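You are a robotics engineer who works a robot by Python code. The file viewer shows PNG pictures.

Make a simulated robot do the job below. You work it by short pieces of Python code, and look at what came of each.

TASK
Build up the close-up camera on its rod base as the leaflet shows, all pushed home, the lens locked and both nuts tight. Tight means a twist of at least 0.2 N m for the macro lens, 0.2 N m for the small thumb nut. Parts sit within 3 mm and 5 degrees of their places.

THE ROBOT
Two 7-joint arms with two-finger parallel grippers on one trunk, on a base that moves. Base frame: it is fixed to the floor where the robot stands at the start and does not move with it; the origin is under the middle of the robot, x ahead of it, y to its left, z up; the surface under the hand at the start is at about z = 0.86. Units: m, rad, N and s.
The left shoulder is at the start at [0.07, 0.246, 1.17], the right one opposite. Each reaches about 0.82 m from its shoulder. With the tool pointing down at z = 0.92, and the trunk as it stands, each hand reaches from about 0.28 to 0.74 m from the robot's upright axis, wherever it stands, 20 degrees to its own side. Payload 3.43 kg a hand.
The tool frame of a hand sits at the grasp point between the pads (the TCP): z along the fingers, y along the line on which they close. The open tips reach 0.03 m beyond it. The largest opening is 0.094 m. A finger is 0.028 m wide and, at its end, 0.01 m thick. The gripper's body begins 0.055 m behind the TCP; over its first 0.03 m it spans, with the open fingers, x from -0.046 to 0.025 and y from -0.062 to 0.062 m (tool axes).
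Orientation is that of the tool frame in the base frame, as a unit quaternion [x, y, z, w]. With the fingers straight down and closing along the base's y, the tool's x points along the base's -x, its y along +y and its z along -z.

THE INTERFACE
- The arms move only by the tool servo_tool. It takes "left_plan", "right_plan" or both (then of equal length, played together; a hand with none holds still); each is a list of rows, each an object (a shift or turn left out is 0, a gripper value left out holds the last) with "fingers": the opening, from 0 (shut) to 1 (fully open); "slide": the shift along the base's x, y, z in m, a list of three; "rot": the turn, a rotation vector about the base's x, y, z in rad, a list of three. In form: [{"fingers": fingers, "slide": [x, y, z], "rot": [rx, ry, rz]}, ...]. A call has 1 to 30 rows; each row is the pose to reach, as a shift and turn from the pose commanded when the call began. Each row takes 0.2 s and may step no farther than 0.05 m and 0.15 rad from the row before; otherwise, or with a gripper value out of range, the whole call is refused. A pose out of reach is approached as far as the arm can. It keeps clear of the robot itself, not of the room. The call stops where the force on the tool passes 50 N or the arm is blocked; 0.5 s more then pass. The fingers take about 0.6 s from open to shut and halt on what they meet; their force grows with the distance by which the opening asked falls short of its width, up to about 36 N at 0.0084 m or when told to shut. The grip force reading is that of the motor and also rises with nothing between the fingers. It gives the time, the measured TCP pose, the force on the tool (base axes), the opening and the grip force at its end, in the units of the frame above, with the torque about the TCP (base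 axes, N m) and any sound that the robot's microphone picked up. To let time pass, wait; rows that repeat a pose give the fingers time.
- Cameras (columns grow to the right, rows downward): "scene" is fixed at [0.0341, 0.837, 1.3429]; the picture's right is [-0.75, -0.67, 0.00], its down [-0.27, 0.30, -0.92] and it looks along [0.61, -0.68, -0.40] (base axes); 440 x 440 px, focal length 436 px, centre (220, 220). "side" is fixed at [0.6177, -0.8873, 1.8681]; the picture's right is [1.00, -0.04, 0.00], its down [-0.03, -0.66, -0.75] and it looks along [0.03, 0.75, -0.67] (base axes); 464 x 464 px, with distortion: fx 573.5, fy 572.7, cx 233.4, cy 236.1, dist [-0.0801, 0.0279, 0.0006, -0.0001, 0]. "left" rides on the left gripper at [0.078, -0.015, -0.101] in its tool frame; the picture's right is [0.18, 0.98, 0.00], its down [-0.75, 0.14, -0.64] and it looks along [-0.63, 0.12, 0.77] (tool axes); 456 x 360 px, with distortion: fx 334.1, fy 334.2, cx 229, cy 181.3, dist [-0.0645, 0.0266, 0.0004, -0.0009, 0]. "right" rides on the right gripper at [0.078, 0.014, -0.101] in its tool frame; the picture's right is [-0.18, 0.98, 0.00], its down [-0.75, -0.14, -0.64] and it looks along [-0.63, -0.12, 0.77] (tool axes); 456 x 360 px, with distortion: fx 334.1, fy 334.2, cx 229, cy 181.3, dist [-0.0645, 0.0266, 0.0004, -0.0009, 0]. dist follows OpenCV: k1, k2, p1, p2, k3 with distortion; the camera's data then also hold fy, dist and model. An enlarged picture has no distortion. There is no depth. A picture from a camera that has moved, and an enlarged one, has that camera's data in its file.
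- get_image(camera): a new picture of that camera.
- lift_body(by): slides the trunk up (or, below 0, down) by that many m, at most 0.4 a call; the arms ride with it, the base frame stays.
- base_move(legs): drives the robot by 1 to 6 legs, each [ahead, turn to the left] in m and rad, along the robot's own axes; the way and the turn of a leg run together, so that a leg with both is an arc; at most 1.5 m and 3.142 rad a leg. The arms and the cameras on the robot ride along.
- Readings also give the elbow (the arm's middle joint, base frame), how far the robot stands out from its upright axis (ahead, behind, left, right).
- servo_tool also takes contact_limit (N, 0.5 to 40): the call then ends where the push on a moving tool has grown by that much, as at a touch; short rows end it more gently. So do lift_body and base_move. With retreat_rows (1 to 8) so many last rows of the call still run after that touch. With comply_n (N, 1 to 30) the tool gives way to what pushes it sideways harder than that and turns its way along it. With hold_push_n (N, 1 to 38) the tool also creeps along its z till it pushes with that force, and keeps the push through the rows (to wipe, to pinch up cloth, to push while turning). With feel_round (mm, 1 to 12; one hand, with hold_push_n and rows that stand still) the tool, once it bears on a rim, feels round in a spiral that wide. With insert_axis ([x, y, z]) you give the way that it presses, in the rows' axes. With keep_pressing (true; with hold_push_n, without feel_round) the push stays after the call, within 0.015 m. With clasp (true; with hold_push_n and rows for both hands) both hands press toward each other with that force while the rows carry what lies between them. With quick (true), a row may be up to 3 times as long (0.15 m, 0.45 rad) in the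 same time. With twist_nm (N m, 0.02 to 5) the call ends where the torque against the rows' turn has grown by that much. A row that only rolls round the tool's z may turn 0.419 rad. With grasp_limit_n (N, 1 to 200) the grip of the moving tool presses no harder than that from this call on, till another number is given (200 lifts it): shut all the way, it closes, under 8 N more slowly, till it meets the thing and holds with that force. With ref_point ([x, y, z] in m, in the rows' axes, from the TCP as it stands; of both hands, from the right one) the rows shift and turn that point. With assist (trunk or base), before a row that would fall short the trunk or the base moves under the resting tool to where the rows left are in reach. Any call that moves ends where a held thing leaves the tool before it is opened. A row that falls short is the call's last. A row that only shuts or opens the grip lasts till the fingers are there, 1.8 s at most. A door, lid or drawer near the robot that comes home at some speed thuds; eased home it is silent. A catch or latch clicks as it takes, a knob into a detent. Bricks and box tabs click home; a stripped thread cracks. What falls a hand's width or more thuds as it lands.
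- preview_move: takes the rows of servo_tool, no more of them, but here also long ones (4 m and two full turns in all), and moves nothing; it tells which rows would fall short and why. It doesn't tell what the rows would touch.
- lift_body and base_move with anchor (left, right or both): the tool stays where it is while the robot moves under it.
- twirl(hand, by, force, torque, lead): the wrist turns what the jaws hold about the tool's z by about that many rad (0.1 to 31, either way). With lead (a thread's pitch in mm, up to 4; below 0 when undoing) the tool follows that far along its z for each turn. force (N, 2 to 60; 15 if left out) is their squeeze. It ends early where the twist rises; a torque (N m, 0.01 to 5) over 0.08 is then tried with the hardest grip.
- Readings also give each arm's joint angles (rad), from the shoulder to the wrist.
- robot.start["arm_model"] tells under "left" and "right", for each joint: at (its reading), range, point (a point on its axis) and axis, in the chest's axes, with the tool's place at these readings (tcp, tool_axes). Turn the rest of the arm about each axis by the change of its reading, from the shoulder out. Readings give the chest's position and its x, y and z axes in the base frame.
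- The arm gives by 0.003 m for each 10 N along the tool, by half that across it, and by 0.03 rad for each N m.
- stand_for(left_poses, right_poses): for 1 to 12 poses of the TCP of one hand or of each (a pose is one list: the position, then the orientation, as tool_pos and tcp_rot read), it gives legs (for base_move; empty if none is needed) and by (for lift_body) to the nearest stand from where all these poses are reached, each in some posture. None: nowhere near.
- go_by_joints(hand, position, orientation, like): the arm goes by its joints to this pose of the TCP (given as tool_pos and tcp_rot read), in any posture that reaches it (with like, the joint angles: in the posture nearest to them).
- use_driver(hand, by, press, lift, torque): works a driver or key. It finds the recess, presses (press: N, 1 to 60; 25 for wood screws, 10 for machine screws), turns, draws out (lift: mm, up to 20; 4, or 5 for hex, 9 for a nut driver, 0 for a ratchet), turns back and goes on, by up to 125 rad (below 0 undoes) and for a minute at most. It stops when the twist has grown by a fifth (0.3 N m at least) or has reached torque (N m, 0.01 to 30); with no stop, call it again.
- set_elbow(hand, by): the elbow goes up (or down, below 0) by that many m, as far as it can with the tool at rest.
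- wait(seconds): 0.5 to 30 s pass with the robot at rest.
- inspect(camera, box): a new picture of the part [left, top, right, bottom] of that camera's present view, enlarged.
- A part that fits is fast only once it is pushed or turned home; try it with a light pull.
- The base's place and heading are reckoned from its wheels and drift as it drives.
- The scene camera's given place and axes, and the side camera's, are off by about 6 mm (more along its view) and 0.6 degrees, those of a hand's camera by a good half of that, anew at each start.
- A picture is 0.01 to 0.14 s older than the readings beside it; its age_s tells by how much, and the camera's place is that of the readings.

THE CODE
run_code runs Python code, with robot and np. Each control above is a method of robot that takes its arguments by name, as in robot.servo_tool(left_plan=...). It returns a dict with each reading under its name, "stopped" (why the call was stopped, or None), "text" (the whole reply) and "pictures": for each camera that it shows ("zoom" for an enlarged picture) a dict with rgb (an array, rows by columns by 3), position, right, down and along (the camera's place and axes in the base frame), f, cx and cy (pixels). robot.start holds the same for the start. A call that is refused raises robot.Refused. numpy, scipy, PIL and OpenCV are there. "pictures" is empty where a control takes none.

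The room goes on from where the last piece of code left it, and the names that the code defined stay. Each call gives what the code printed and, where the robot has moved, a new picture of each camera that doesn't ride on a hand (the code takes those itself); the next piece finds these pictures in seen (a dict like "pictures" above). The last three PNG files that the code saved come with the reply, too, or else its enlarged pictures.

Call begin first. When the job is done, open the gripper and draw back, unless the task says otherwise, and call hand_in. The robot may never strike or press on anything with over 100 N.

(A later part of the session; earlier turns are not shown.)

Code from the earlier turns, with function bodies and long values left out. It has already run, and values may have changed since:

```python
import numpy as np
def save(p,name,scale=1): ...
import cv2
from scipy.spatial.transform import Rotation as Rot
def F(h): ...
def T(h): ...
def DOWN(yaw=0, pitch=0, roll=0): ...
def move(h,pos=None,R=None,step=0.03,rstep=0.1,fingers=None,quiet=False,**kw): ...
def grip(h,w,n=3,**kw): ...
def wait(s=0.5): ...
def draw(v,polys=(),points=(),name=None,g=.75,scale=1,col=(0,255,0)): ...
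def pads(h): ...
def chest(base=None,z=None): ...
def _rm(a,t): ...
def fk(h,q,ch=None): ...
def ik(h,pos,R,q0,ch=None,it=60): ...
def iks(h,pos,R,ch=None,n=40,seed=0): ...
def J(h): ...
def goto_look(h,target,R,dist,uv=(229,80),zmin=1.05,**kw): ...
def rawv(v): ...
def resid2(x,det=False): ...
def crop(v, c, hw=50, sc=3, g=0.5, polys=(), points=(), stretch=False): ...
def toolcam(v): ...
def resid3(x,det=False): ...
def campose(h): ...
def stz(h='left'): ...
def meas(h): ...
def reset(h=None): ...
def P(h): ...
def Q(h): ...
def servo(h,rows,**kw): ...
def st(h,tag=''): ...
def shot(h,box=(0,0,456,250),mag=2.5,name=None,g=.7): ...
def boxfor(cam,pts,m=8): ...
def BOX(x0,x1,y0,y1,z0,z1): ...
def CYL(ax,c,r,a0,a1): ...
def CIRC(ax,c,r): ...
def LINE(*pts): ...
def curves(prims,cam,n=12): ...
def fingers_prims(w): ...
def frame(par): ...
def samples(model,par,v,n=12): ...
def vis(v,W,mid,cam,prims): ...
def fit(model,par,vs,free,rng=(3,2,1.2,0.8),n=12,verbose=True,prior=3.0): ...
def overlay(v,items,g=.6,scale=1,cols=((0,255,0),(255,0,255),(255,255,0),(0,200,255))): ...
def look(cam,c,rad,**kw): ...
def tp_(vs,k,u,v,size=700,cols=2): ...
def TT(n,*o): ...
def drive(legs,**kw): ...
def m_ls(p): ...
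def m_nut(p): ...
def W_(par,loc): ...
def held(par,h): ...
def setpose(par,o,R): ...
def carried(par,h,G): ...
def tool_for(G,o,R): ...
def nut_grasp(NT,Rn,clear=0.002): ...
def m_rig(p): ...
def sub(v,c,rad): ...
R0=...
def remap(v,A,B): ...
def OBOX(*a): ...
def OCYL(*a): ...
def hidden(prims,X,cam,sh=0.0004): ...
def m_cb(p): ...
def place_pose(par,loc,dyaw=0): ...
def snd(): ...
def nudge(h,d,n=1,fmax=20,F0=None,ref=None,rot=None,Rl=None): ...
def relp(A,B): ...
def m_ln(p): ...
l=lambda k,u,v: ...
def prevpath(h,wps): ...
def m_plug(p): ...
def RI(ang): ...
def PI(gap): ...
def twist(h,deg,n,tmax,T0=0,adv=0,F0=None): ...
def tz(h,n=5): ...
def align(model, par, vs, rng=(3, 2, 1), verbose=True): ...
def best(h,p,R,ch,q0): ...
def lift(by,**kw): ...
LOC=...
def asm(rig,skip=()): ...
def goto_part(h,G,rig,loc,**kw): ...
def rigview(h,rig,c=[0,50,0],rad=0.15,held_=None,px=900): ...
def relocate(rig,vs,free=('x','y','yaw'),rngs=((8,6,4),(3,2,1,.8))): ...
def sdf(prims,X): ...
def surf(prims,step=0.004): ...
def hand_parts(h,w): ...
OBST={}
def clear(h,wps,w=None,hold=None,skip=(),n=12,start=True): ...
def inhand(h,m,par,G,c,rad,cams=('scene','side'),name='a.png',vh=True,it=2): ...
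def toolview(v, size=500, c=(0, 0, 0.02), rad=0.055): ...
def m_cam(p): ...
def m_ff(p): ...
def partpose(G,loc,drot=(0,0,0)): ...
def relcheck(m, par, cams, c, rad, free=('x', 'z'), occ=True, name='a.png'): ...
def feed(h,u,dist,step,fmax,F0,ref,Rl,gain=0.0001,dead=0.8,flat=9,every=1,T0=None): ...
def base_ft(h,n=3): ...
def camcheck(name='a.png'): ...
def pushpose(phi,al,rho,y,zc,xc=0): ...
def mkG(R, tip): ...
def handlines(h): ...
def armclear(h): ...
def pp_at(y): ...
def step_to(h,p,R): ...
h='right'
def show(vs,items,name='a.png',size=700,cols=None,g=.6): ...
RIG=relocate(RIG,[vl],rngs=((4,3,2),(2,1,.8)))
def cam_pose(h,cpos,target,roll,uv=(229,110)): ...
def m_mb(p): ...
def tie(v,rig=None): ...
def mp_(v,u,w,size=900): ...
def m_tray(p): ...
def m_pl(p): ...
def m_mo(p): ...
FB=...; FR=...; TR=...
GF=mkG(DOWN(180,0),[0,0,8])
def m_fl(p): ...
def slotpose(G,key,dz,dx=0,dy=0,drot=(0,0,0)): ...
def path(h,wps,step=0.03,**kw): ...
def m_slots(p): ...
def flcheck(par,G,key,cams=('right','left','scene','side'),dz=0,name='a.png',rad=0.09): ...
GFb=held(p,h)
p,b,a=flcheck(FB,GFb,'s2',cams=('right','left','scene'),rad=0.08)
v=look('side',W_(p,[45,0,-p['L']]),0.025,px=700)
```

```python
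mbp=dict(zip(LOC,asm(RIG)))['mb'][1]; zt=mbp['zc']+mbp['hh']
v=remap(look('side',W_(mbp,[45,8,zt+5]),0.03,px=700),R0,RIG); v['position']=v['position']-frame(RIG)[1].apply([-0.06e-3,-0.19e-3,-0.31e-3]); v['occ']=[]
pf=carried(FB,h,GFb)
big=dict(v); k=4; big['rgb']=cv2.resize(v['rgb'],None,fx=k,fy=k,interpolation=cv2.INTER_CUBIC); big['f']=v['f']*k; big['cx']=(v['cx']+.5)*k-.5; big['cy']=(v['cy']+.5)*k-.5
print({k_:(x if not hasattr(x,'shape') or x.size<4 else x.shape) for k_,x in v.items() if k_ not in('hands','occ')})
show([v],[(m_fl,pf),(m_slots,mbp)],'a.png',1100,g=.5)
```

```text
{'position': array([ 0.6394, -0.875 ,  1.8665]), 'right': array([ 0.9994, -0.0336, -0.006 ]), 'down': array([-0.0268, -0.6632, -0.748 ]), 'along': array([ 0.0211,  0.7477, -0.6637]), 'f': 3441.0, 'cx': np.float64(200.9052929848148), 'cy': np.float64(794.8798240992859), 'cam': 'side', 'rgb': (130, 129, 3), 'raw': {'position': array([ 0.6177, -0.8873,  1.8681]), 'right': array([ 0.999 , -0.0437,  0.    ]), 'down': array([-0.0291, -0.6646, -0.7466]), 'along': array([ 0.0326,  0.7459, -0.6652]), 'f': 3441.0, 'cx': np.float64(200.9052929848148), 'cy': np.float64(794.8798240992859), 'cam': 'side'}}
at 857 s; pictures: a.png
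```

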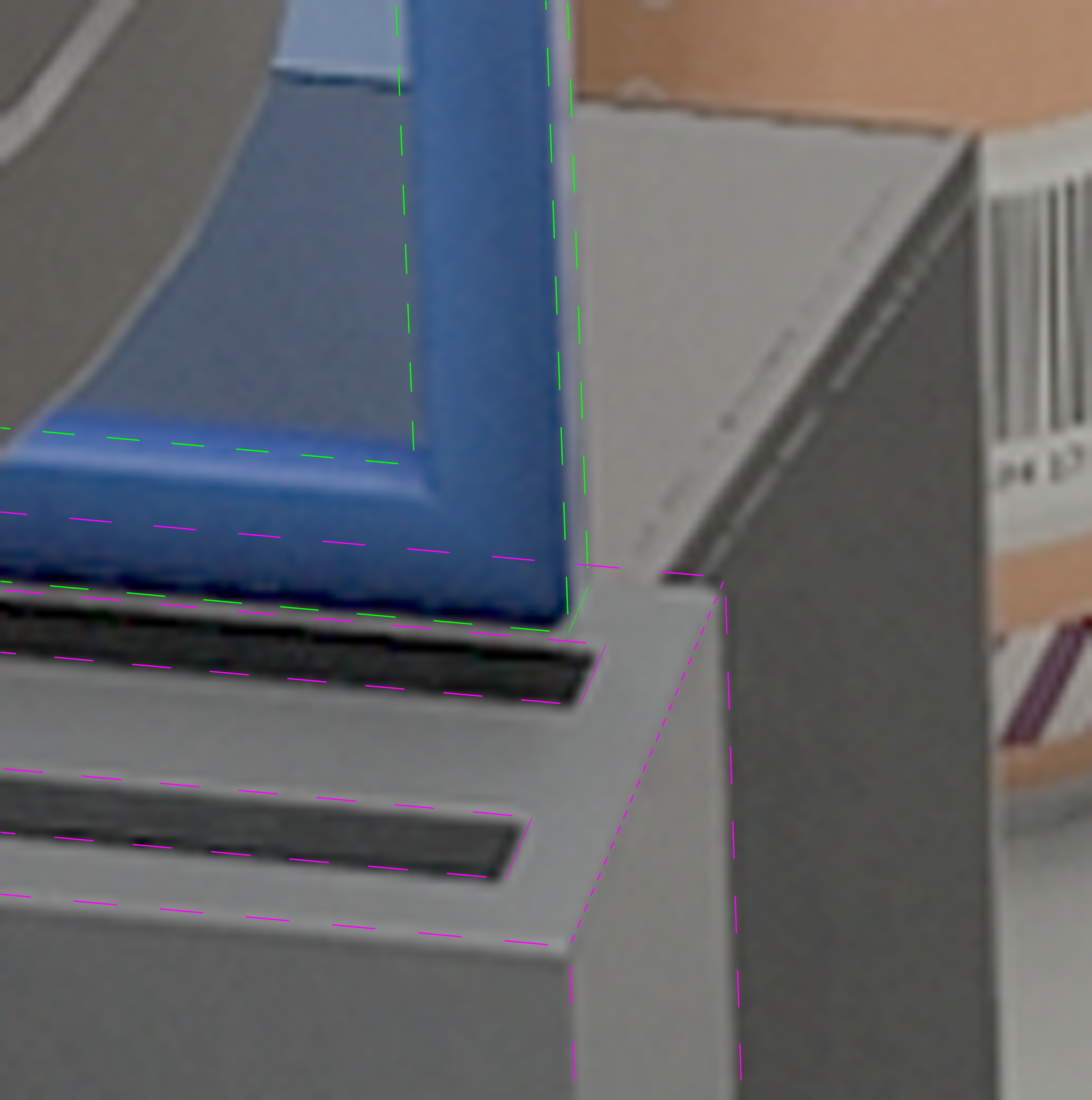

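```python
Rl=frame(mbp)[1]
step_to(h,P(h)+Rl.apply([-0.0006,-0.0001,0]),Q(h))
ref=slotpose(GFb,'s2',0)[0]; F0,T0=base_ft(h); dn=np.array([0,0,-1.])
feed(h,dn,0.012,0.001,2.5,F0,ref,Rl,T0=T0,flat=3)
```

```text
cmd [-0.5 -0.   3. ] meas [-0.5  0.   4. ] F [-0.3 -0.2 -0.1] T [0.03 0.   0.02] 
cmd [-0.5 -0.   2. ] meas [-1.1  0.5  1.7] F [-0.3  0.2 -0.1] T [0.   0.03 0.03] 
cmd [-0.5 -0.   1. ] meas [-1.4  0.3  1.1] F [ 0.4 -0.2 -0.6] T [ 0.02 -0.   -0.01] 
cmd [-0.5 -0.   0. ] meas [-1.3  0.6  0.7] F [-0.2  0.2 -0.2] T [ 0.01  0.02 -0.04] 
cmd [-0.5 -0.  -1. ] meas [ 0.7 -0.6 -1.9] F [ 0.3 -0.2 -0.5] T [-0.04  0.    0.03] 
cmd [-0.5 -0.  -2. ] meas [-0.8 -1.2 -2. ] F [-0.2  0.1 -0.2] T [0.01 0.04 0.03] 
cmd [-0.5 -0.  -3. ] meas [-1.3  0.1 -2.8] F [-0.4 -0.1 -0.4] T [ 0.02  0.04 -0.02] 
cmd [-0.5 -0.  -4. ] meas [-0.5 -0.  -2.7] F [ 0.  -0.1 -0. ] T [-0.03 -0.01 -0.01] 
cmd [-0.5 -0.  -5. ] meas [-0.  -0.4 -4.2] F [-0.  -0.3 -0. ] T [0.03 0.05 0.03] 
cmd [-0.5 -0.  -6. ] meas [-0.7  0.  -6.3] F [-0.2 -0.3 -0.2] T [ 0.   -0.01 -0.  ] 
cmd [-0.5 -0.  -7. ] meas [-0.7 -0.  -6.3] F [-0.1  0.1 -0.1] T [0.02 0.01 0.04] 
cmd [-0.5 -0.  -8. ] meas [ 0.3 -0.5 -7.1] F [ 0.2 -0.1 -0.2] T [-0.02  0.02  0.02]
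at 868 s; pictures: scene, side
```

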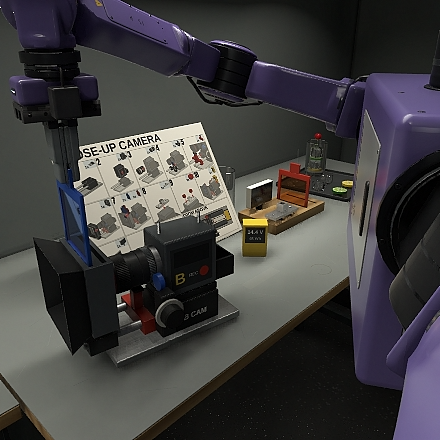

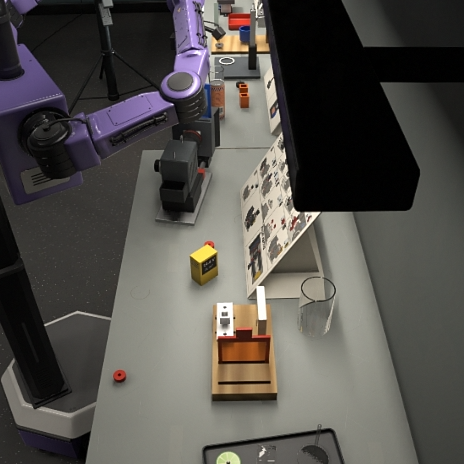

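```python
r=feed(h,dn,0.088,0.00275,2.5,F0,ref,Rl,T0=T0,flat=3,every=4,dead=0.6)
if r=='done': r=feed(h,dn,0.016,0.001,2.5,F0,ref,Rl,T0=T0,flat=3,every=2)
v=look('scene',W_(RIG,[0,110,120]),0.10,px=900); save(v,'a.png')
```

```text
cmd [ -0.5  -0.  -10.7] meas [-0.1  0.3 -9.5] F [ 0.  -0.1 -0.1] T [ 0.01 -0.   -0.  ] 
cmd [ -0.5  -0.  -21.7] meas [  0.3   0.1 -21. ] F [-0.5 -0.2 -0.2] T [-0.02  0.01  0.01] 
cmd [ -0.5  -0.  -32.7] meas [ -1.3  -0.1 -32.6] F [-0.   0.1 -0.4] T [-0.    0.    0.03] 
cmd [ -0.5  -0.  -43.7] meas [ -0.3  -0.3 -44.6] F [-0.2  0.1  0.2] T [-0.01  0.07 -0.02] 
cmd [ -0.5  -0.  -54.7] meas [ -1.    0.2 -55.4] F [-0.   0.1 -0.3] T [-0.01  0.02  0.02] 
cmd [ -0.5  -0.  -65.7] meas [  0.  -0. -66.] F [ 0.  -0.5 -0. ] T [ 0.01  0.03 -0.01] 
cmd [ -0.5  -0.  -76.7] meas [ -0.8   0.2 -77.1] F [-0.1 -0.4  0.1] T [ 0.    0.03 -0.03] 
cmd [ -0.5  -0.  -87.7] meas [  0.1  -0.4 -89.6] F [-0.2 -0.3  0.2] T [-0.01  0.02  0.01] 
cmd [ -0.5  -0.  -96. ] meas [ -1.2   0.6 -96.3] F [ 0.4 -0.2  0.2] T [-0.   -0.03 -0.02] 
cmd [ -0.5  -0.  -97. ] meas [ -0.3   0.1 -98.9] F [ 0.  -0.3  0. ] T [-0.01  0.01 -0.  ] 
cmd [ -0.5  -0.  -99. ] meas [  -0.1    0.5 -100.9] F [ 0.  -0.6  0.3] T [ 0.    0.03 -0.02] 
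cmd [  -0.5   -0.  -101. ] meas [  -0.6   -0.1 -102.6] F [ 0.7 -0.4  0.1] T [ 0.02 -0.   -0.  ] 
cmd [  -0.5   -0.  -103. ] meas [  -0.2    0.  -104.8] F [-0.1 -0.   0.5] T [0.01 0.01 0.01] 
cmd [  -0.5   -0.  -105. ] meas [  -0.9    1.1 -105.7] F [0.1 0.  0.1] T [-0.    0.01 -0.  ] 
cmd [  -0.4   -0.  -107. ] meas [  -0.6    0.4 -106.7] F [ 0.4 -0.   4.1] T [ 0.02  0.16 -0.02]
at 899 s; pictures: scene, side, a.png
```

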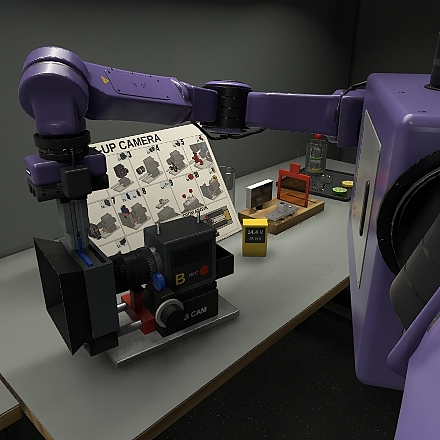

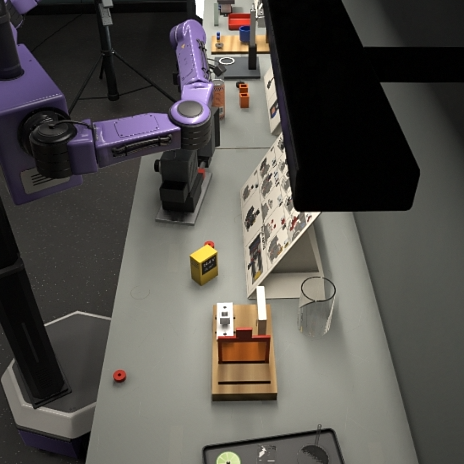

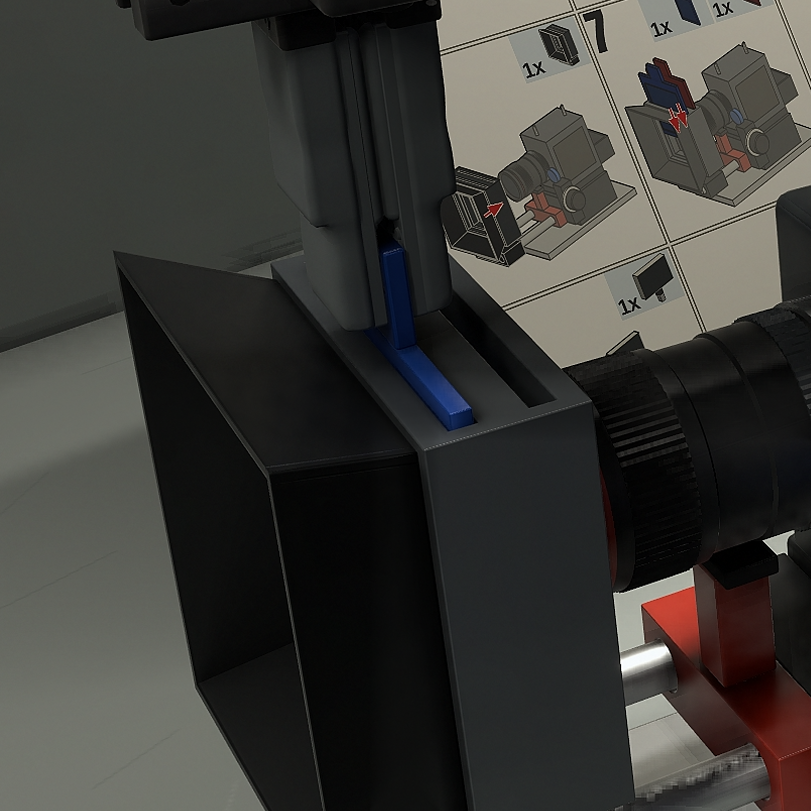

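```python
grip(h,0.0095,4); wait(); st(h); print(snd())
move(h,P(h)+[0,0,0.045],step=0.008,contact_limit=3,quiet=True); wait()
LOC['fb']=(m_fl,dict(FB,rx=0,ry=0),np.array([0.4,110.4+8.5,140.4+4.2]),Rot.from_euler('z',-0.39,degrees=True))
def partfit(key,cams,c,rad,tiem='mb',free=('x','y','z','rx','ry','yaw'),name='a.png'):
    A=dict(zip(LOC,asm(RIG))); m,p0=A[key]; mt,pt=(m_rig,RIG) if tiem=='rig' else A[tiem]; vs=[]
    for cm in cams:
        v=look(cm,W_(RIG,c),rad,px=900)
        if cm in('scene','side'): v=remap(v,R0,RIG)
        v['occ']=asm(RIG); m1=fit(mt,pt,[v],['x','y','z'],rng=(2,1.2,.7),prior=1.,verbose=False); print(cm,relp(pt,m1)[0],end='; ')
        v['position']=v['position']-(frame(m1)[0]-frame(pt)[0]); v['occ']=asm(RIG,skip=(key,))+[(m_rig,RIG)]; vs.append(v)
    print(); p=fit(m,p0,vs,list(free),rng=(3,2,1.2,.7),prior=2); print(key,'in rig',relp(RIG,p))
    for v in vs: v['occ']=asm(RIG,skip=(key,))+[(m,p)]
    show(vs,[(m,p),(mt,pt)],name,900,g=.5); return p
p=partfit('fb',('right','left','scene'),[0,118,125],0.09)
```

```text
grip right p [0.5695 0.5631 1.0911] z [ 0.013 -0.002 -1.   ] y [-0.215 -0.977 -0.001] F [0.22 0.12 0.24] T [ 0.03  0.04 -0.02] op 0.0085 g 0.0 elb [0.58 0.24 1.22] stop None
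 right p [0.5695 0.5631 1.0911] z [ 0.013 -0.002 -1.   ] y [-0.215 -0.977 -0.001] F [ 0.23  0.4  -0.25] T [ 0.04 -0.02  0.04] op 0.0085 g 0.1 elb [0.58 0.24 1.22] stop None
[]
right [-0.17  1.16  1.88]; left [-0.36  0.64  0.53]; scene [ 0.5  -0.05 -0.41]; 
{'x': 569.69, 'y': 561.73, 'z': 1053.81, 'rx': -0.35, 'ry': 0.02, 'yaw': -12.42} [(81, 0.09), (153, 0.08), (152, 0.07)]
fb in rig (array([  0.52, 118.76, 144.15]), array([-0.35,  0.02, -0.2 ]))
at 905 s; pictures: scene, side, a.png
```

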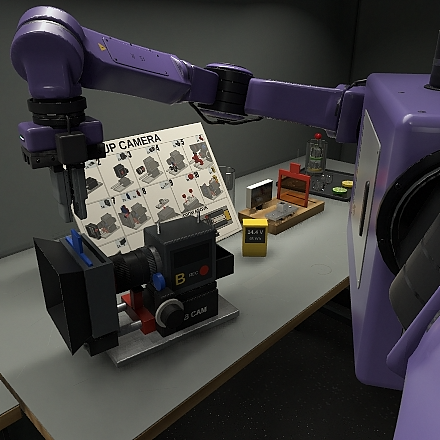

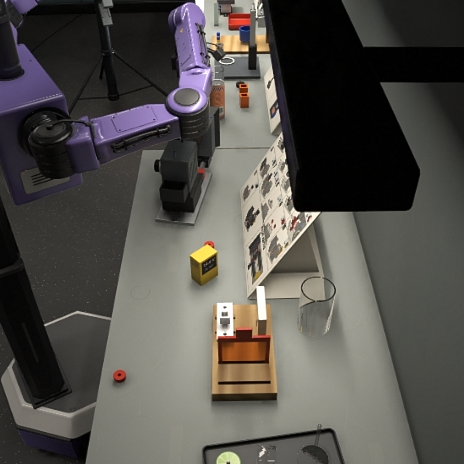

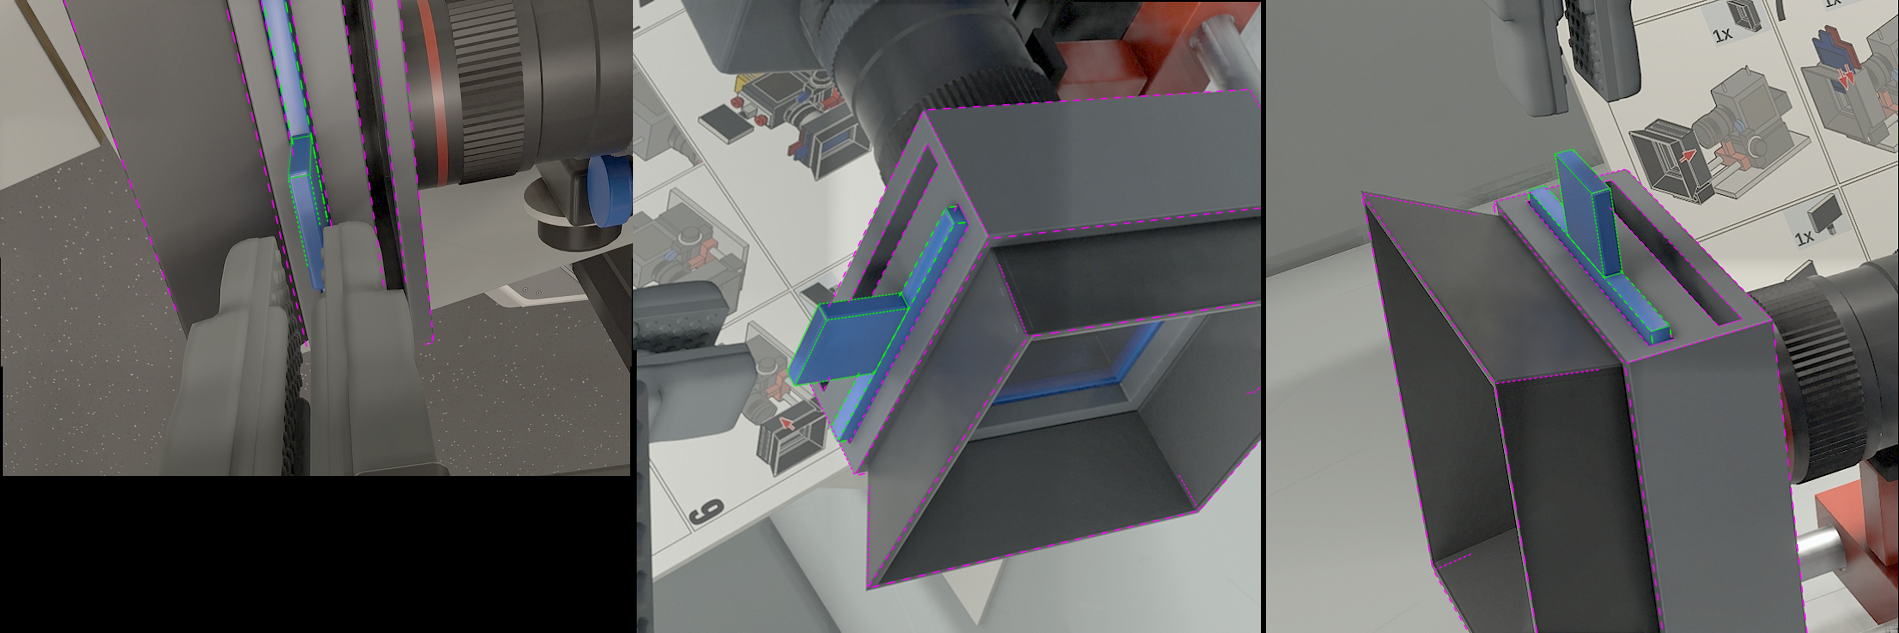

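```python
LOC['fb']=(m_fl,dict(FB,rx=0,ry=0),np.array([0.5,118.8,144.15]),Rot.from_euler('z',-0.3,degrees=True))
move(h,P(h)+[0,0,-0.044],step=0.008,contact_limit=3,quiet=True); F0,T0=base_ft(h,2)
grip(h,0.0,4)
feed(h,dn,0.005,0.0007,10,F0,ref,Rl,T0=T0,flat=4)
```

```text
grip right p [0.5692 0.563  1.0917] z [ 0.012 -0.002 -1.   ] y [-0.215 -0.977 -0.   ] F [-0.32 -0.22  0.38] T [-0.01 -0.01  0.  ] op 0.0042 g 35.8 elb [0.58 0.23 1.22] stop None
cmd [  -0.7   -0.2 -107.1] meas [  -1.2   -0.5 -107. ] F [ 0.5 -0.8  0.5] T [ 0.01 -0.04 -0.01] 
cmd [  -0.7   -0.2 -107.8] meas [  -1.1   -0.7 -107. ] F [-0.4 -0.2  2.2] T [ 0.04 -0.01  0.02] 
cmd [  -0.7   -0.2 -108.5] meas [  -1.2   -0.8 -107. ] F [ 0.4 -0.5  4.5] T [ 0.01 -0.04  0.04] 
cmd [  -0.7   -0.2 -109.2] meas [  -1.3   -0.8 -107. ] F [ 0.4 -0.4  6.2] T [0.   0.   0.02] 
cmd [  -0.7   -0.2 -109.9] meas [  -1.3   -0.8 -107. ] F [ 0.4 -0.2  7. ] T [ 0.02 -0.04  0.04] 
cmd [  -0.7   -0.2 -110.6] meas [  -0.5   -1.1 -106.9] F [ 1.1 -0.5  8.9] T [ 0.   -0.01  0.02] 
cmd [  -0.7   -0.3 -111.3] meas [  -0.6   -1.2 -107. ] F [ 0.9 -0.7 10.1] T [-0.01  0.02  0.  ]
at 914 s; pictures: scene, side
```

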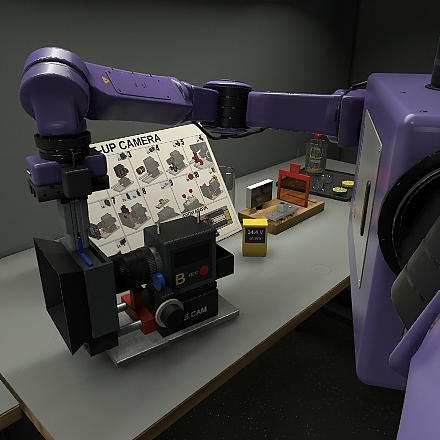

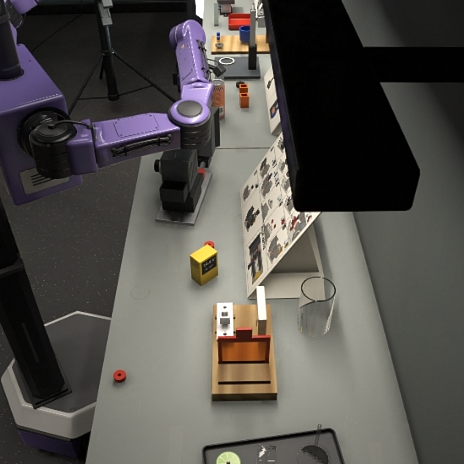

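```python
nudge(h,[0,0,0.0037],1,F0=F0,ref=ref,Rl=Rl)
grip(h,0.0095,4); move(h,P(h)+[0,0,0.05],step=0.008,contact_limit=3,quiet=True)
pg,Rg=tool_for(GF,*frame(FR)); up=frame(FR)[1].apply([0,0,1])
wps=[(np.array([0.60,0.52,1.165]),Q(h)),(np.array([0.64,0.2,1.15]),DOWN(-188,0)),(np.array([0.66,-0.05,1.12]),Rg),(pg+up*0.06,Rg),(pg+up*0.028,Rg)]
c=clear(h,wps,w=0.025); r=prevpath(h,wps)
if c>0.005 and 'every row' in r['text']:
    path(h,wps[:4],0.04,fingers=0.25); path(h,wps[4:],0.01); st(h)
    v=look(h,W_(FR,[0,0,0]),0.07,px=900); v['occ']=[(m_tray,TR)]
    f1=fit(m_fl,FR,[v],['x','y'],rng=(2,1,.7),prior=1.); print(relp(FR,f1)); show([v],[(m_fl,f1)],'a.png',800)
```

```text
cmd [  -0.7   -0.3 -107.6] meas [  -0.6   -0.8 -106.9] F [0.  0.1 3.4] T [ 0.06  0.01 -0.01] op 0.0042 []
grip right p [0.5692 0.5629 1.0905] z [ 0.012 -0.002 -1.   ] y [-0.215 -0.977 -0.   ] F [ 0.04 -0.02  0.69] T [-0.01 -0.02  0.  ] op 0.0088 g 0.1 elb [0.58 0.23 1.22] stop None
clear: [('fing/fr', 14.2), ('fing/fb', 31.3), ('fing/mb', 57.7), ('fing/mo', 66.8), ('fing/cb', 84.1), ('fing/ln', 86.4)]
right every row is in reach
 right p [ 0.6802 -0.1749  1.0427] z [ 0.004  0.04  -0.999] y [-0.017 -0.999 -0.04 ] F [ 0.02 -0.15  0.19] T [ 0.   -0.02  0.01] op 0.0238 g 0.0 elb [ 0.35 -0.14  1.21] stop None
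{'x': 678.69, 'y': -171.84} [(175, 0.07)]
(array([-1.18,  0.34, -0.01]), array([0., 0., 0.]))
at 929 s; pictures: scene, side, a.png
```

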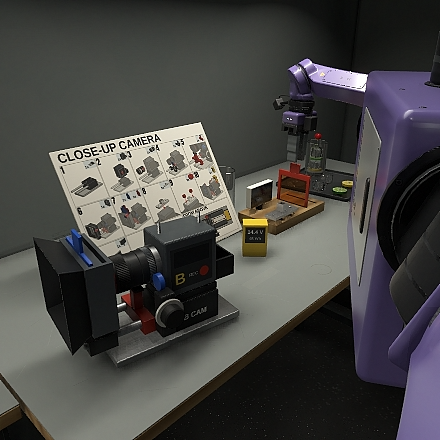

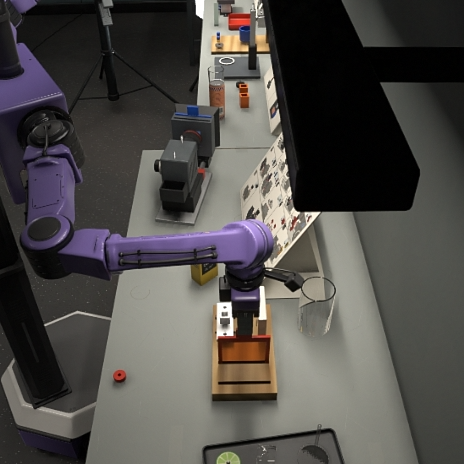

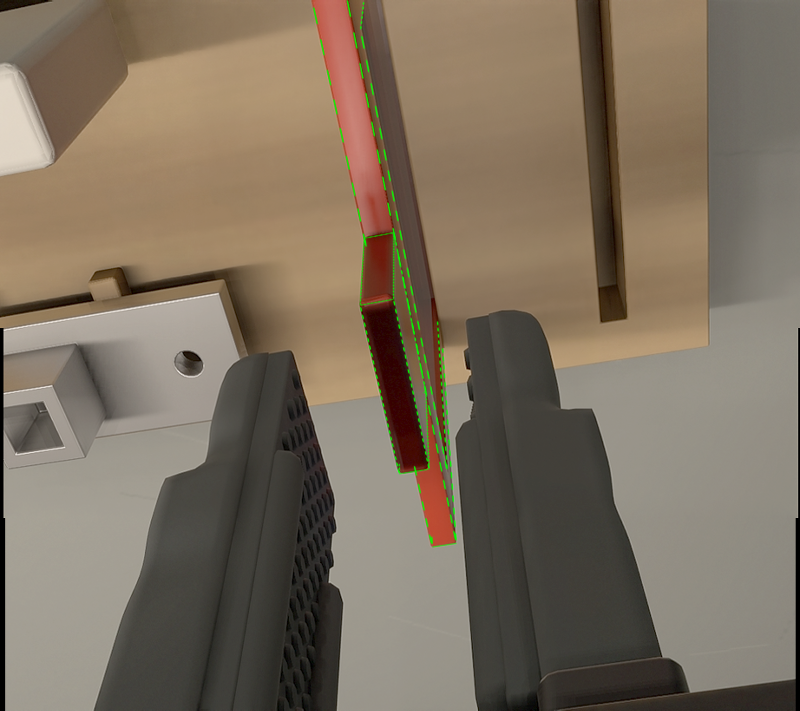

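```python
FR.update(x=f1['x']+0.3,y=f1['y']+0.4); GF2=mkG(DOWN(180,0),[0,0,10])
pg,Rg=tool_for(GF2,*frame(FR))
move(h,pg+up*0.02,Rg,quiet=True,fingers=0.17); move(h,pg,Rg,step=0.005,quiet=True,contact_limit=4); F0,T0=base_ft(h,2)
grip(h,0.009,3); grip(h,0.0,5); wait(); print(F(h)-F0,T(h)-T0)
res=feed(h,up,0.030,0.005,4,F0,pg,frame(FR)[1],flat=4,T0=T0,every=2)
if res=='done':
    del OBST['fr']
    move(h,P(h)+up*0.05,step=0.015,quiet=True); move(h,P(h)+[0,-0.02,0.05],DOWN(-181,0),quiet=True); wait(); st(h)
    pf=carried(FR,h,GF2)
    v=look(h,W_(pf,[0,0,-40]),0.10,px=900); v2=remap(look('side',W_(pf,[0,0,-45]),0.09,px=900),R0,RIG); v3=remap(look('scene',W_(pf,[0,0,-45]),0.09,px=900),R0,RIG); p=pf
    for k in range(2):
        VA=align(m_fl,p,[v2,v3],rng=(4,3,2,1))
        p=fit(m_fl,p,VA+[v],['x','y','z','yaw','rx','ry'],rng=(2,1.5,1,.7),prior=2)
    print(relp(pf,p)); show([v]+VA,[(m_fl,p)],'a.png',900); GFr=held(p,h)
```

```text
grip right p [ 0.6791 -0.1734  1.0161] z [ 0.002  0.042 -0.999] y [-0.017 -0.999 -0.042] F [ 0.1  -0.19  0.21] T [-0.02  0.01  0.  ] op 0.0095 g 0.0 elb [ 0.34 -0.14  1.19] stop None
grip right p [ 0.6791 -0.1734  1.0161] z [ 0.002  0.042 -0.999] y [-0.017 -0.999 -0.042] F [ 0.11 -0.08  0.13] T [-0.02 -0.03 -0.02] op 0.0041 g 36.0 elb [ 0.34 -0.14  1.19] stop None
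[-0.625 -0.645  0.38 ] [-0.04   0.025 -0.005]
cmd [ 0.2 -0.4  5. ] meas [ 0.2 -0.5  4.9] F [ 0.   0.1 -0.5] T [ 0.02 -0.02 -0.01] 
cmd [ 0.2 -0.4 15. ] meas [ 0.7  0.5 13.7] F [-0.1 -0.4 -0.4] T [-0.04 -0.03 -0.  ] 
cmd [ 0.2 -0.4 25. ] meas [ 0.  -0.3 24.5] F [-0.2 -0.2 -1.2] T [-0.04  0.01  0.01] 
cmd [ 0.2 -0.4 30. ] meas [ 0.  -0.4 29.2] F [-0.2  0.1 -0.6] T [ 0.   -0.03  0.01] 
 right p [ 0.6795 -0.197   1.1449] z [-0.    -0.002 -1.   ] y [-0.019 -1.     0.002] F [-0.05  0.12 -0.42] T [-0.05 -0.01 -0.01] op 0.0041 g 36.0 elb [ 0.36 -0.14  1.24] stop None
view off [-1.56  5.5  -3.31]; view off [-0.32 -2.7  -0.13]; 
{'x': 679.47, 'y': -196.93, 'z': 1104.91, 'yaw': -1.13, 'rx': -0.17, 'ry': 0.05} [(204, 0.09), (223, 0.11), (102, 0.13)]
view off [-1.56  5.5  -3.48]; view off [-0.41 -2.63 -0.07]; 
{'x': 679.45, 'y': -196.85, 'z': 1104.91, 'yaw': -1.17, 'rx': -0.17, 'ry': 0.03} [(203, 0.06), (225, 0.09), (102, 0.12)]
(array([-0.01,  0.24, -0.03]), array([-0.07,  0.01, -0.09]))
at 944 s; pictures: scene, side, a.png
```

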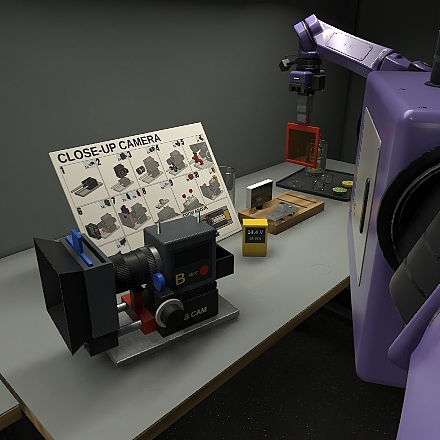

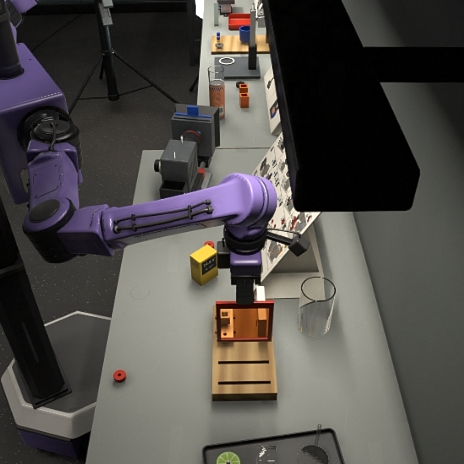

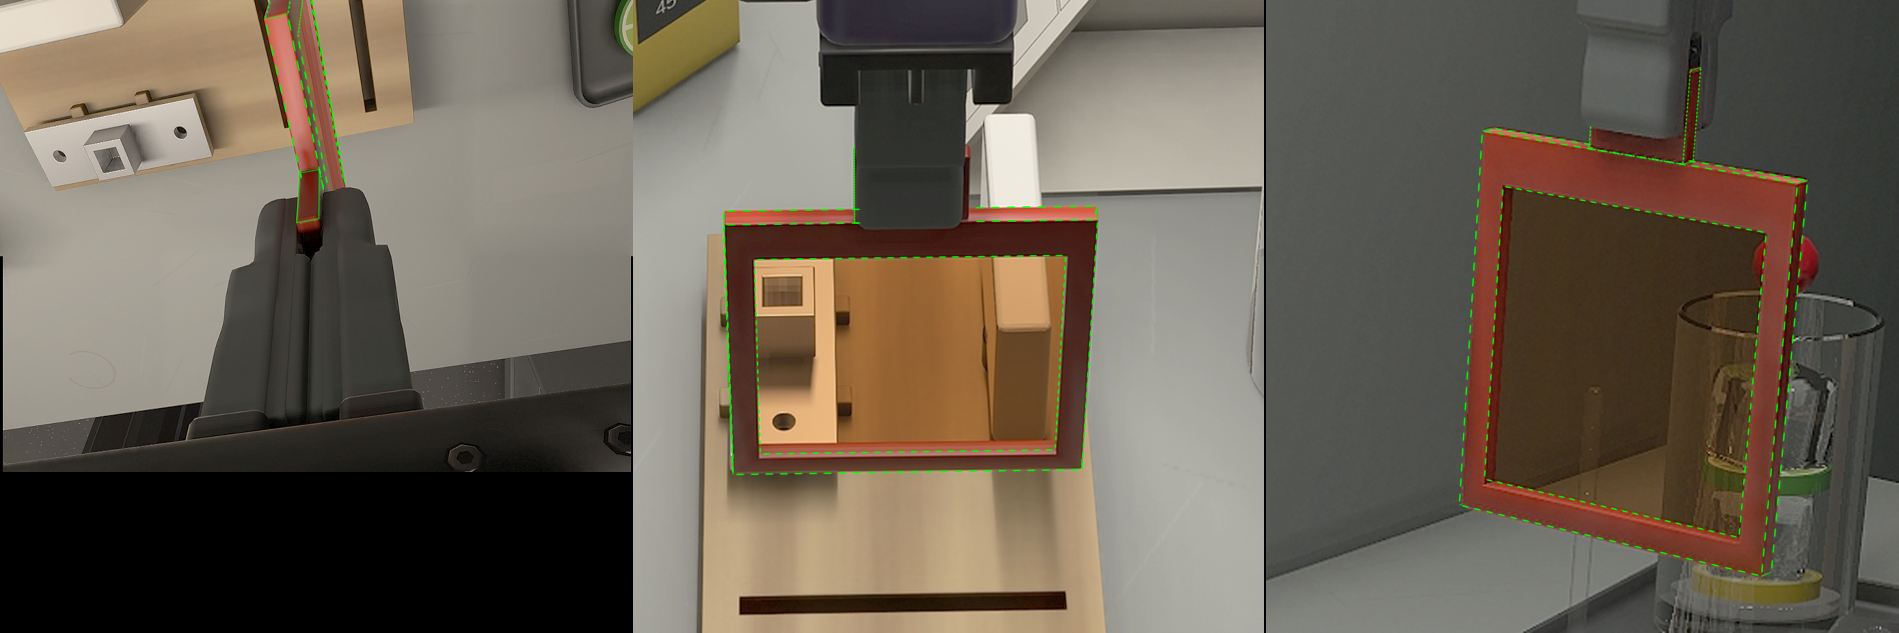

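```python
ps,Rs=slotpose(GFr,'s1',25,dx=0.7,dy=1.0)
wps=[(np.array(m),DOWN(-185,0) if i==0 else Rs) for i,m in enumerate([(0.66,-0.17,1.165),(0.65,0.0,1.17),(0.64,0.22,1.17),(0.62,0.33,1.237)])]+[(np.array([ps[0]-0.003,ps[1]-0.04,1.239]),Rs),(ps+[0,0,0.008],Rs),(ps,Rs),(ps-[0,0,0.015],Rs)]
r=prevpath(h,wps); c=clear(h,wps,hold=(m_fl,FR,GFr),n=25)
if c>0.008 and 'every row' in r['text']:
    ok=path(h,wps[:5],0.025) and path(h,wps[5:],0.008,contact_limit=3); st(h)
    p,b,a=flcheck(FR,GFr,'s1',cams=('right','left','scene'),rad=0.08)
    def sidecorner(pf,key,name='b.png'):
        mbp=dict(zip(LOC,asm(RIG)))['mb'][1]; zt=mbp['zc']+mbp['hh']
        v=remap(look('side',W_(mbp,[45,mbp[key],zt+5]),0.03,px=700),R0,RIG); v['position']=v['position']-frame(RIG)[1].apply([-0.26e-3,-0.19e-3,-0.31e-3]); v['occ']=[]
        show([v],[(m_fl,pf),(m_slots,mbp)],name,1100,g=.5)
    sidecorner(p,'s1')
```

```text
right every row is in reach
clear: [('held/mb', 10.0), ('held/fb', 12.7), ('held/cb', 25.7), ('held/ln', 37.5), ('held/mo', 56.7), ('held/ff', 88.3)]
 right p [0.5666 0.5439 1.2107] z [ 0.     0.001 -1.   ] y [-0.217 -0.976 -0.001] F [-0.02  0.47 -0.95] T [-0.03 -0.01 -0.01] op 0.0041 g 36.0 elb [0.57 0.23 1.29] stop None
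right [ 6.42  0.68 -0.69]; left [0.28 0.13 0.06]; scene [-0.13  0.19 -0.09]; 
{'x': 566.78, 'y': 543.12, 'z': 1170.18, 'yaw': -12.65, 'rx': -0.13, 'ry': -0.22} [(58, 0.29), (66, 0.19), (86, 0.16)]
lower edge vs slot [ 1.7  -0.27  9.46] angles [-0.13 -0.22 -0.05] | vs predicted (array([ 0.4 , -1.  , -0.49]), array([-0.13, -0.24, -0.04]))
at 960 s; pictures: scene, side, a.png, b.png
```

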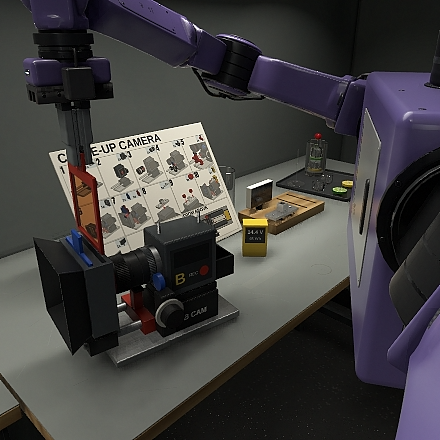

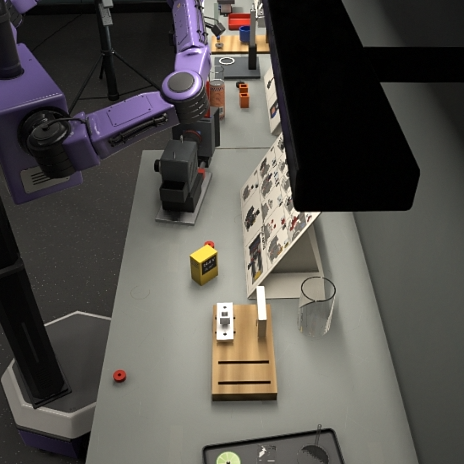

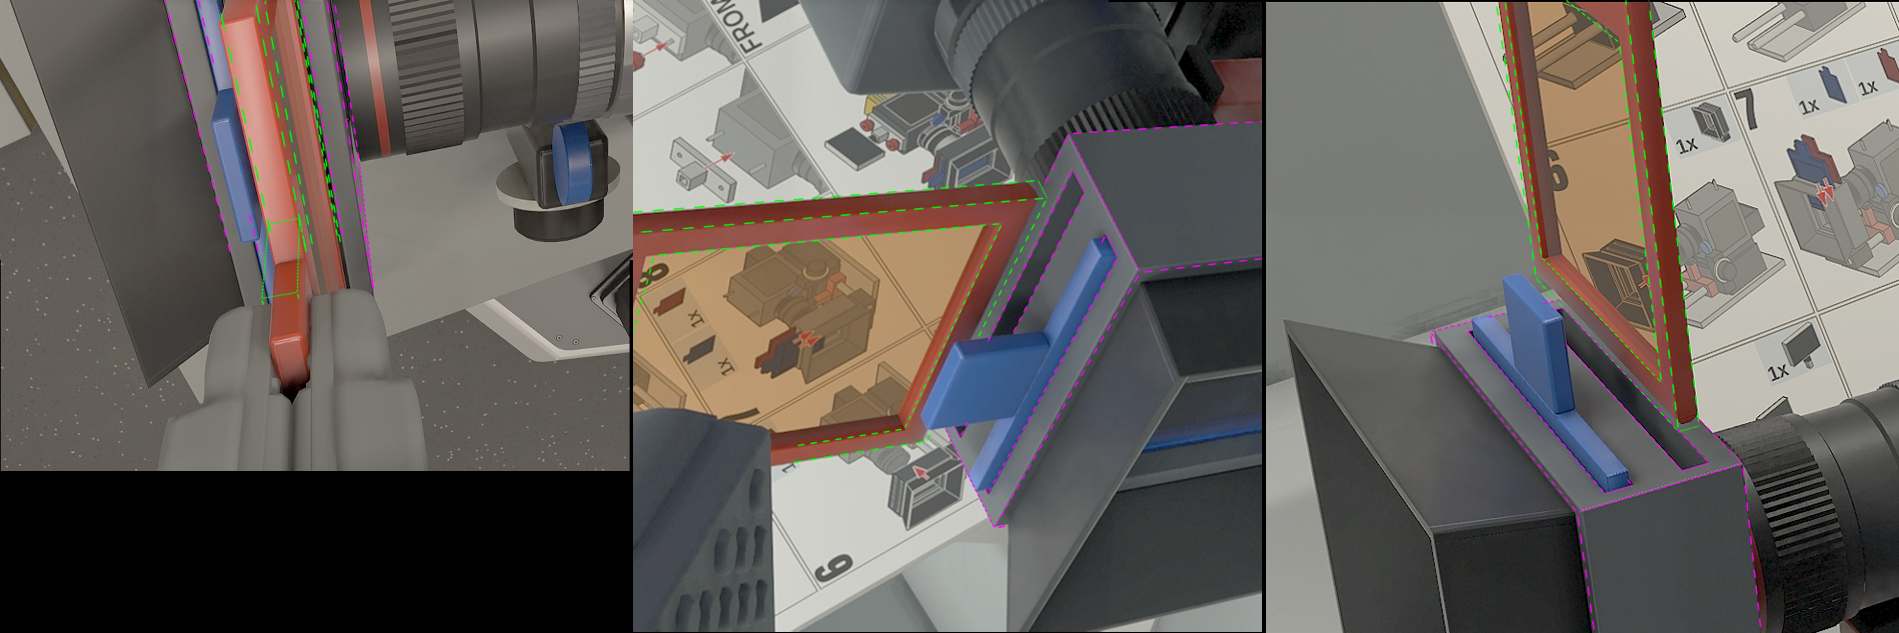

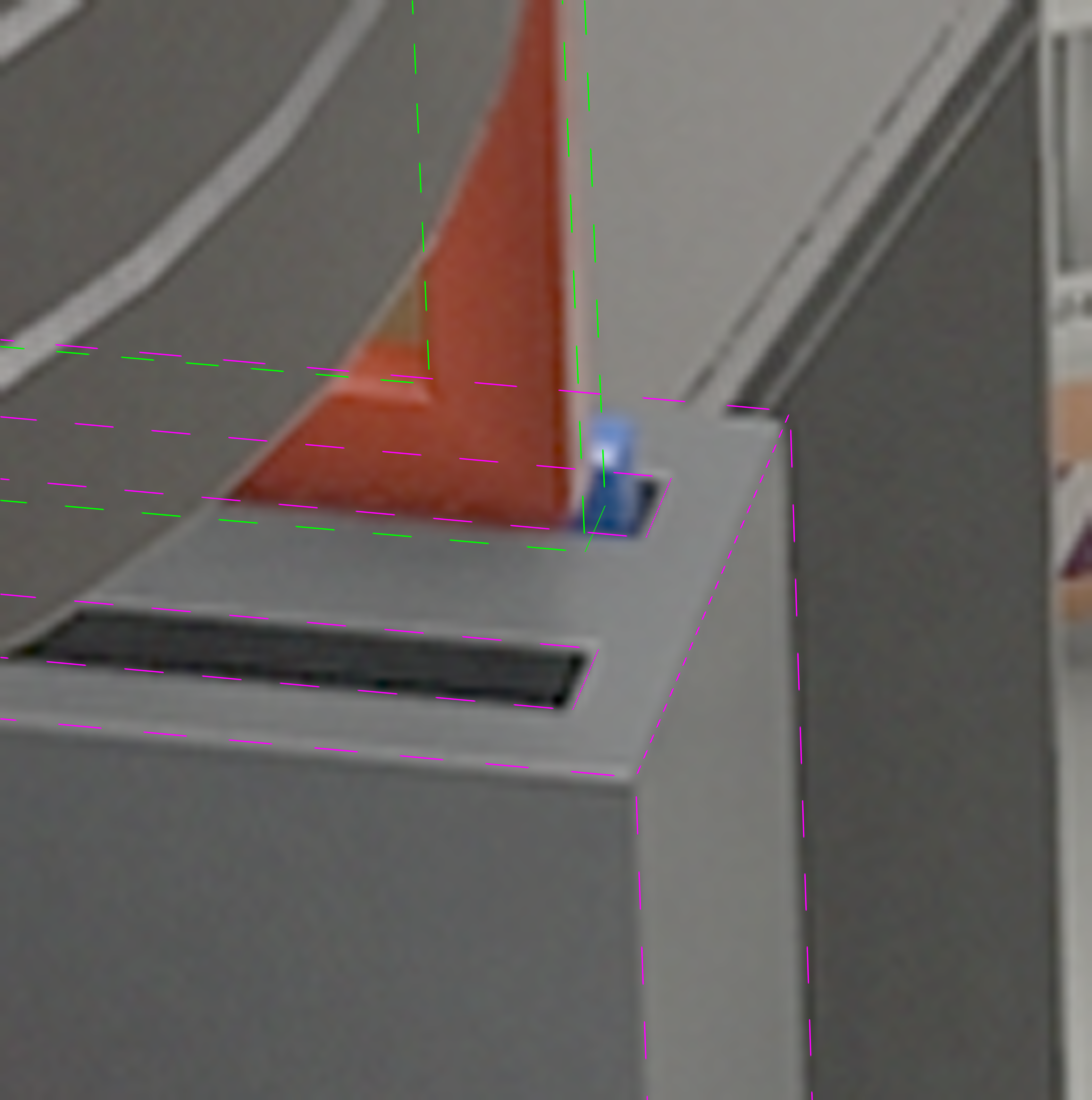

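```python
def flcheck2(par,G,key,name='a.png',rad=0.08):
    pf=carried(par,h,G); mbp=dict(zip(LOC,asm(RIG)))['mb'][1]; zt=mbp['zc']+mbp['hh']; c=W_(mbp,[0,mbp[key],zt+20]); vs=[]; Rb=frame(mbp)[1]
    for cm in ('right','left','scene'):
        v=look(cm,c,rad,px=900)
        if cm in('scene','side'): v=remap(v,R0,RIG)
        v['occ']=asm(RIG)+[(m_fl,pf)]
        m1=fit(m_slots,mbp,[v],['x','y','z'],rng=(2,1.2,.7),prior=1.,verbose=False); d=relp(mbp,m1)[0]; print(cm,d,end='; ')
        if cm=='right': d=np.array([0.3,d[1],0.])
        v['position']=v['position']-Rb.apply(d*1e-3); v['occ']=asm(RIG); vs.append(v)
    print()
    p=fit(m_fl,pf,vs,['x','y','z','yaw','rx'],rng=(3,2,1.2,.7),prior=3)
    o,R=frame(mbp); b=R.inv().apply(W_(p,[0,0,-p['L']])-o)*1e3-[0,mbp[key],zt]
    print('lower edge vs slot',b.round(2),'angles',relp(mbp,p)[1],'| vs predicted',relp(pf,p))
    for v in vs: v['occ']=asm(RIG)+[(m_fl,p)]
    show(vs,[(m_fl,p),(m_slots,mbp)],name,900,g=.5); return p,b
move(h,*slotpose(GFr,'s1',3,dx=-0.4,dy=1.1),step=0.003,quiet=True,contact_limit=3); wait()
p,b=flcheck2(FR,GFr,'s1'); sidecorner(p,'s1')
```

```text
right [ 0.47  0.99 -2.56]; left [0.25 0.12 0.14]; scene [-0.23  0.2  -0.05]; 
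{'x': 565.74, 'y': 543.32, 'z': 1165.69, 'yaw': -12.63, 'rx': -0.21} [(99, 0.14), (79, 0.14), (98, 0.15)]
lower edge vs slot [ 0.17 -0.46  4.97] angles [-0.21  0.03 -0.02] | vs predicted (array([ 0.63, -1.2 ,  1.71]), array([-0.21,  0.  , -0.03]))
at 962 s; pictures: scene, side, a.png, b.png
```

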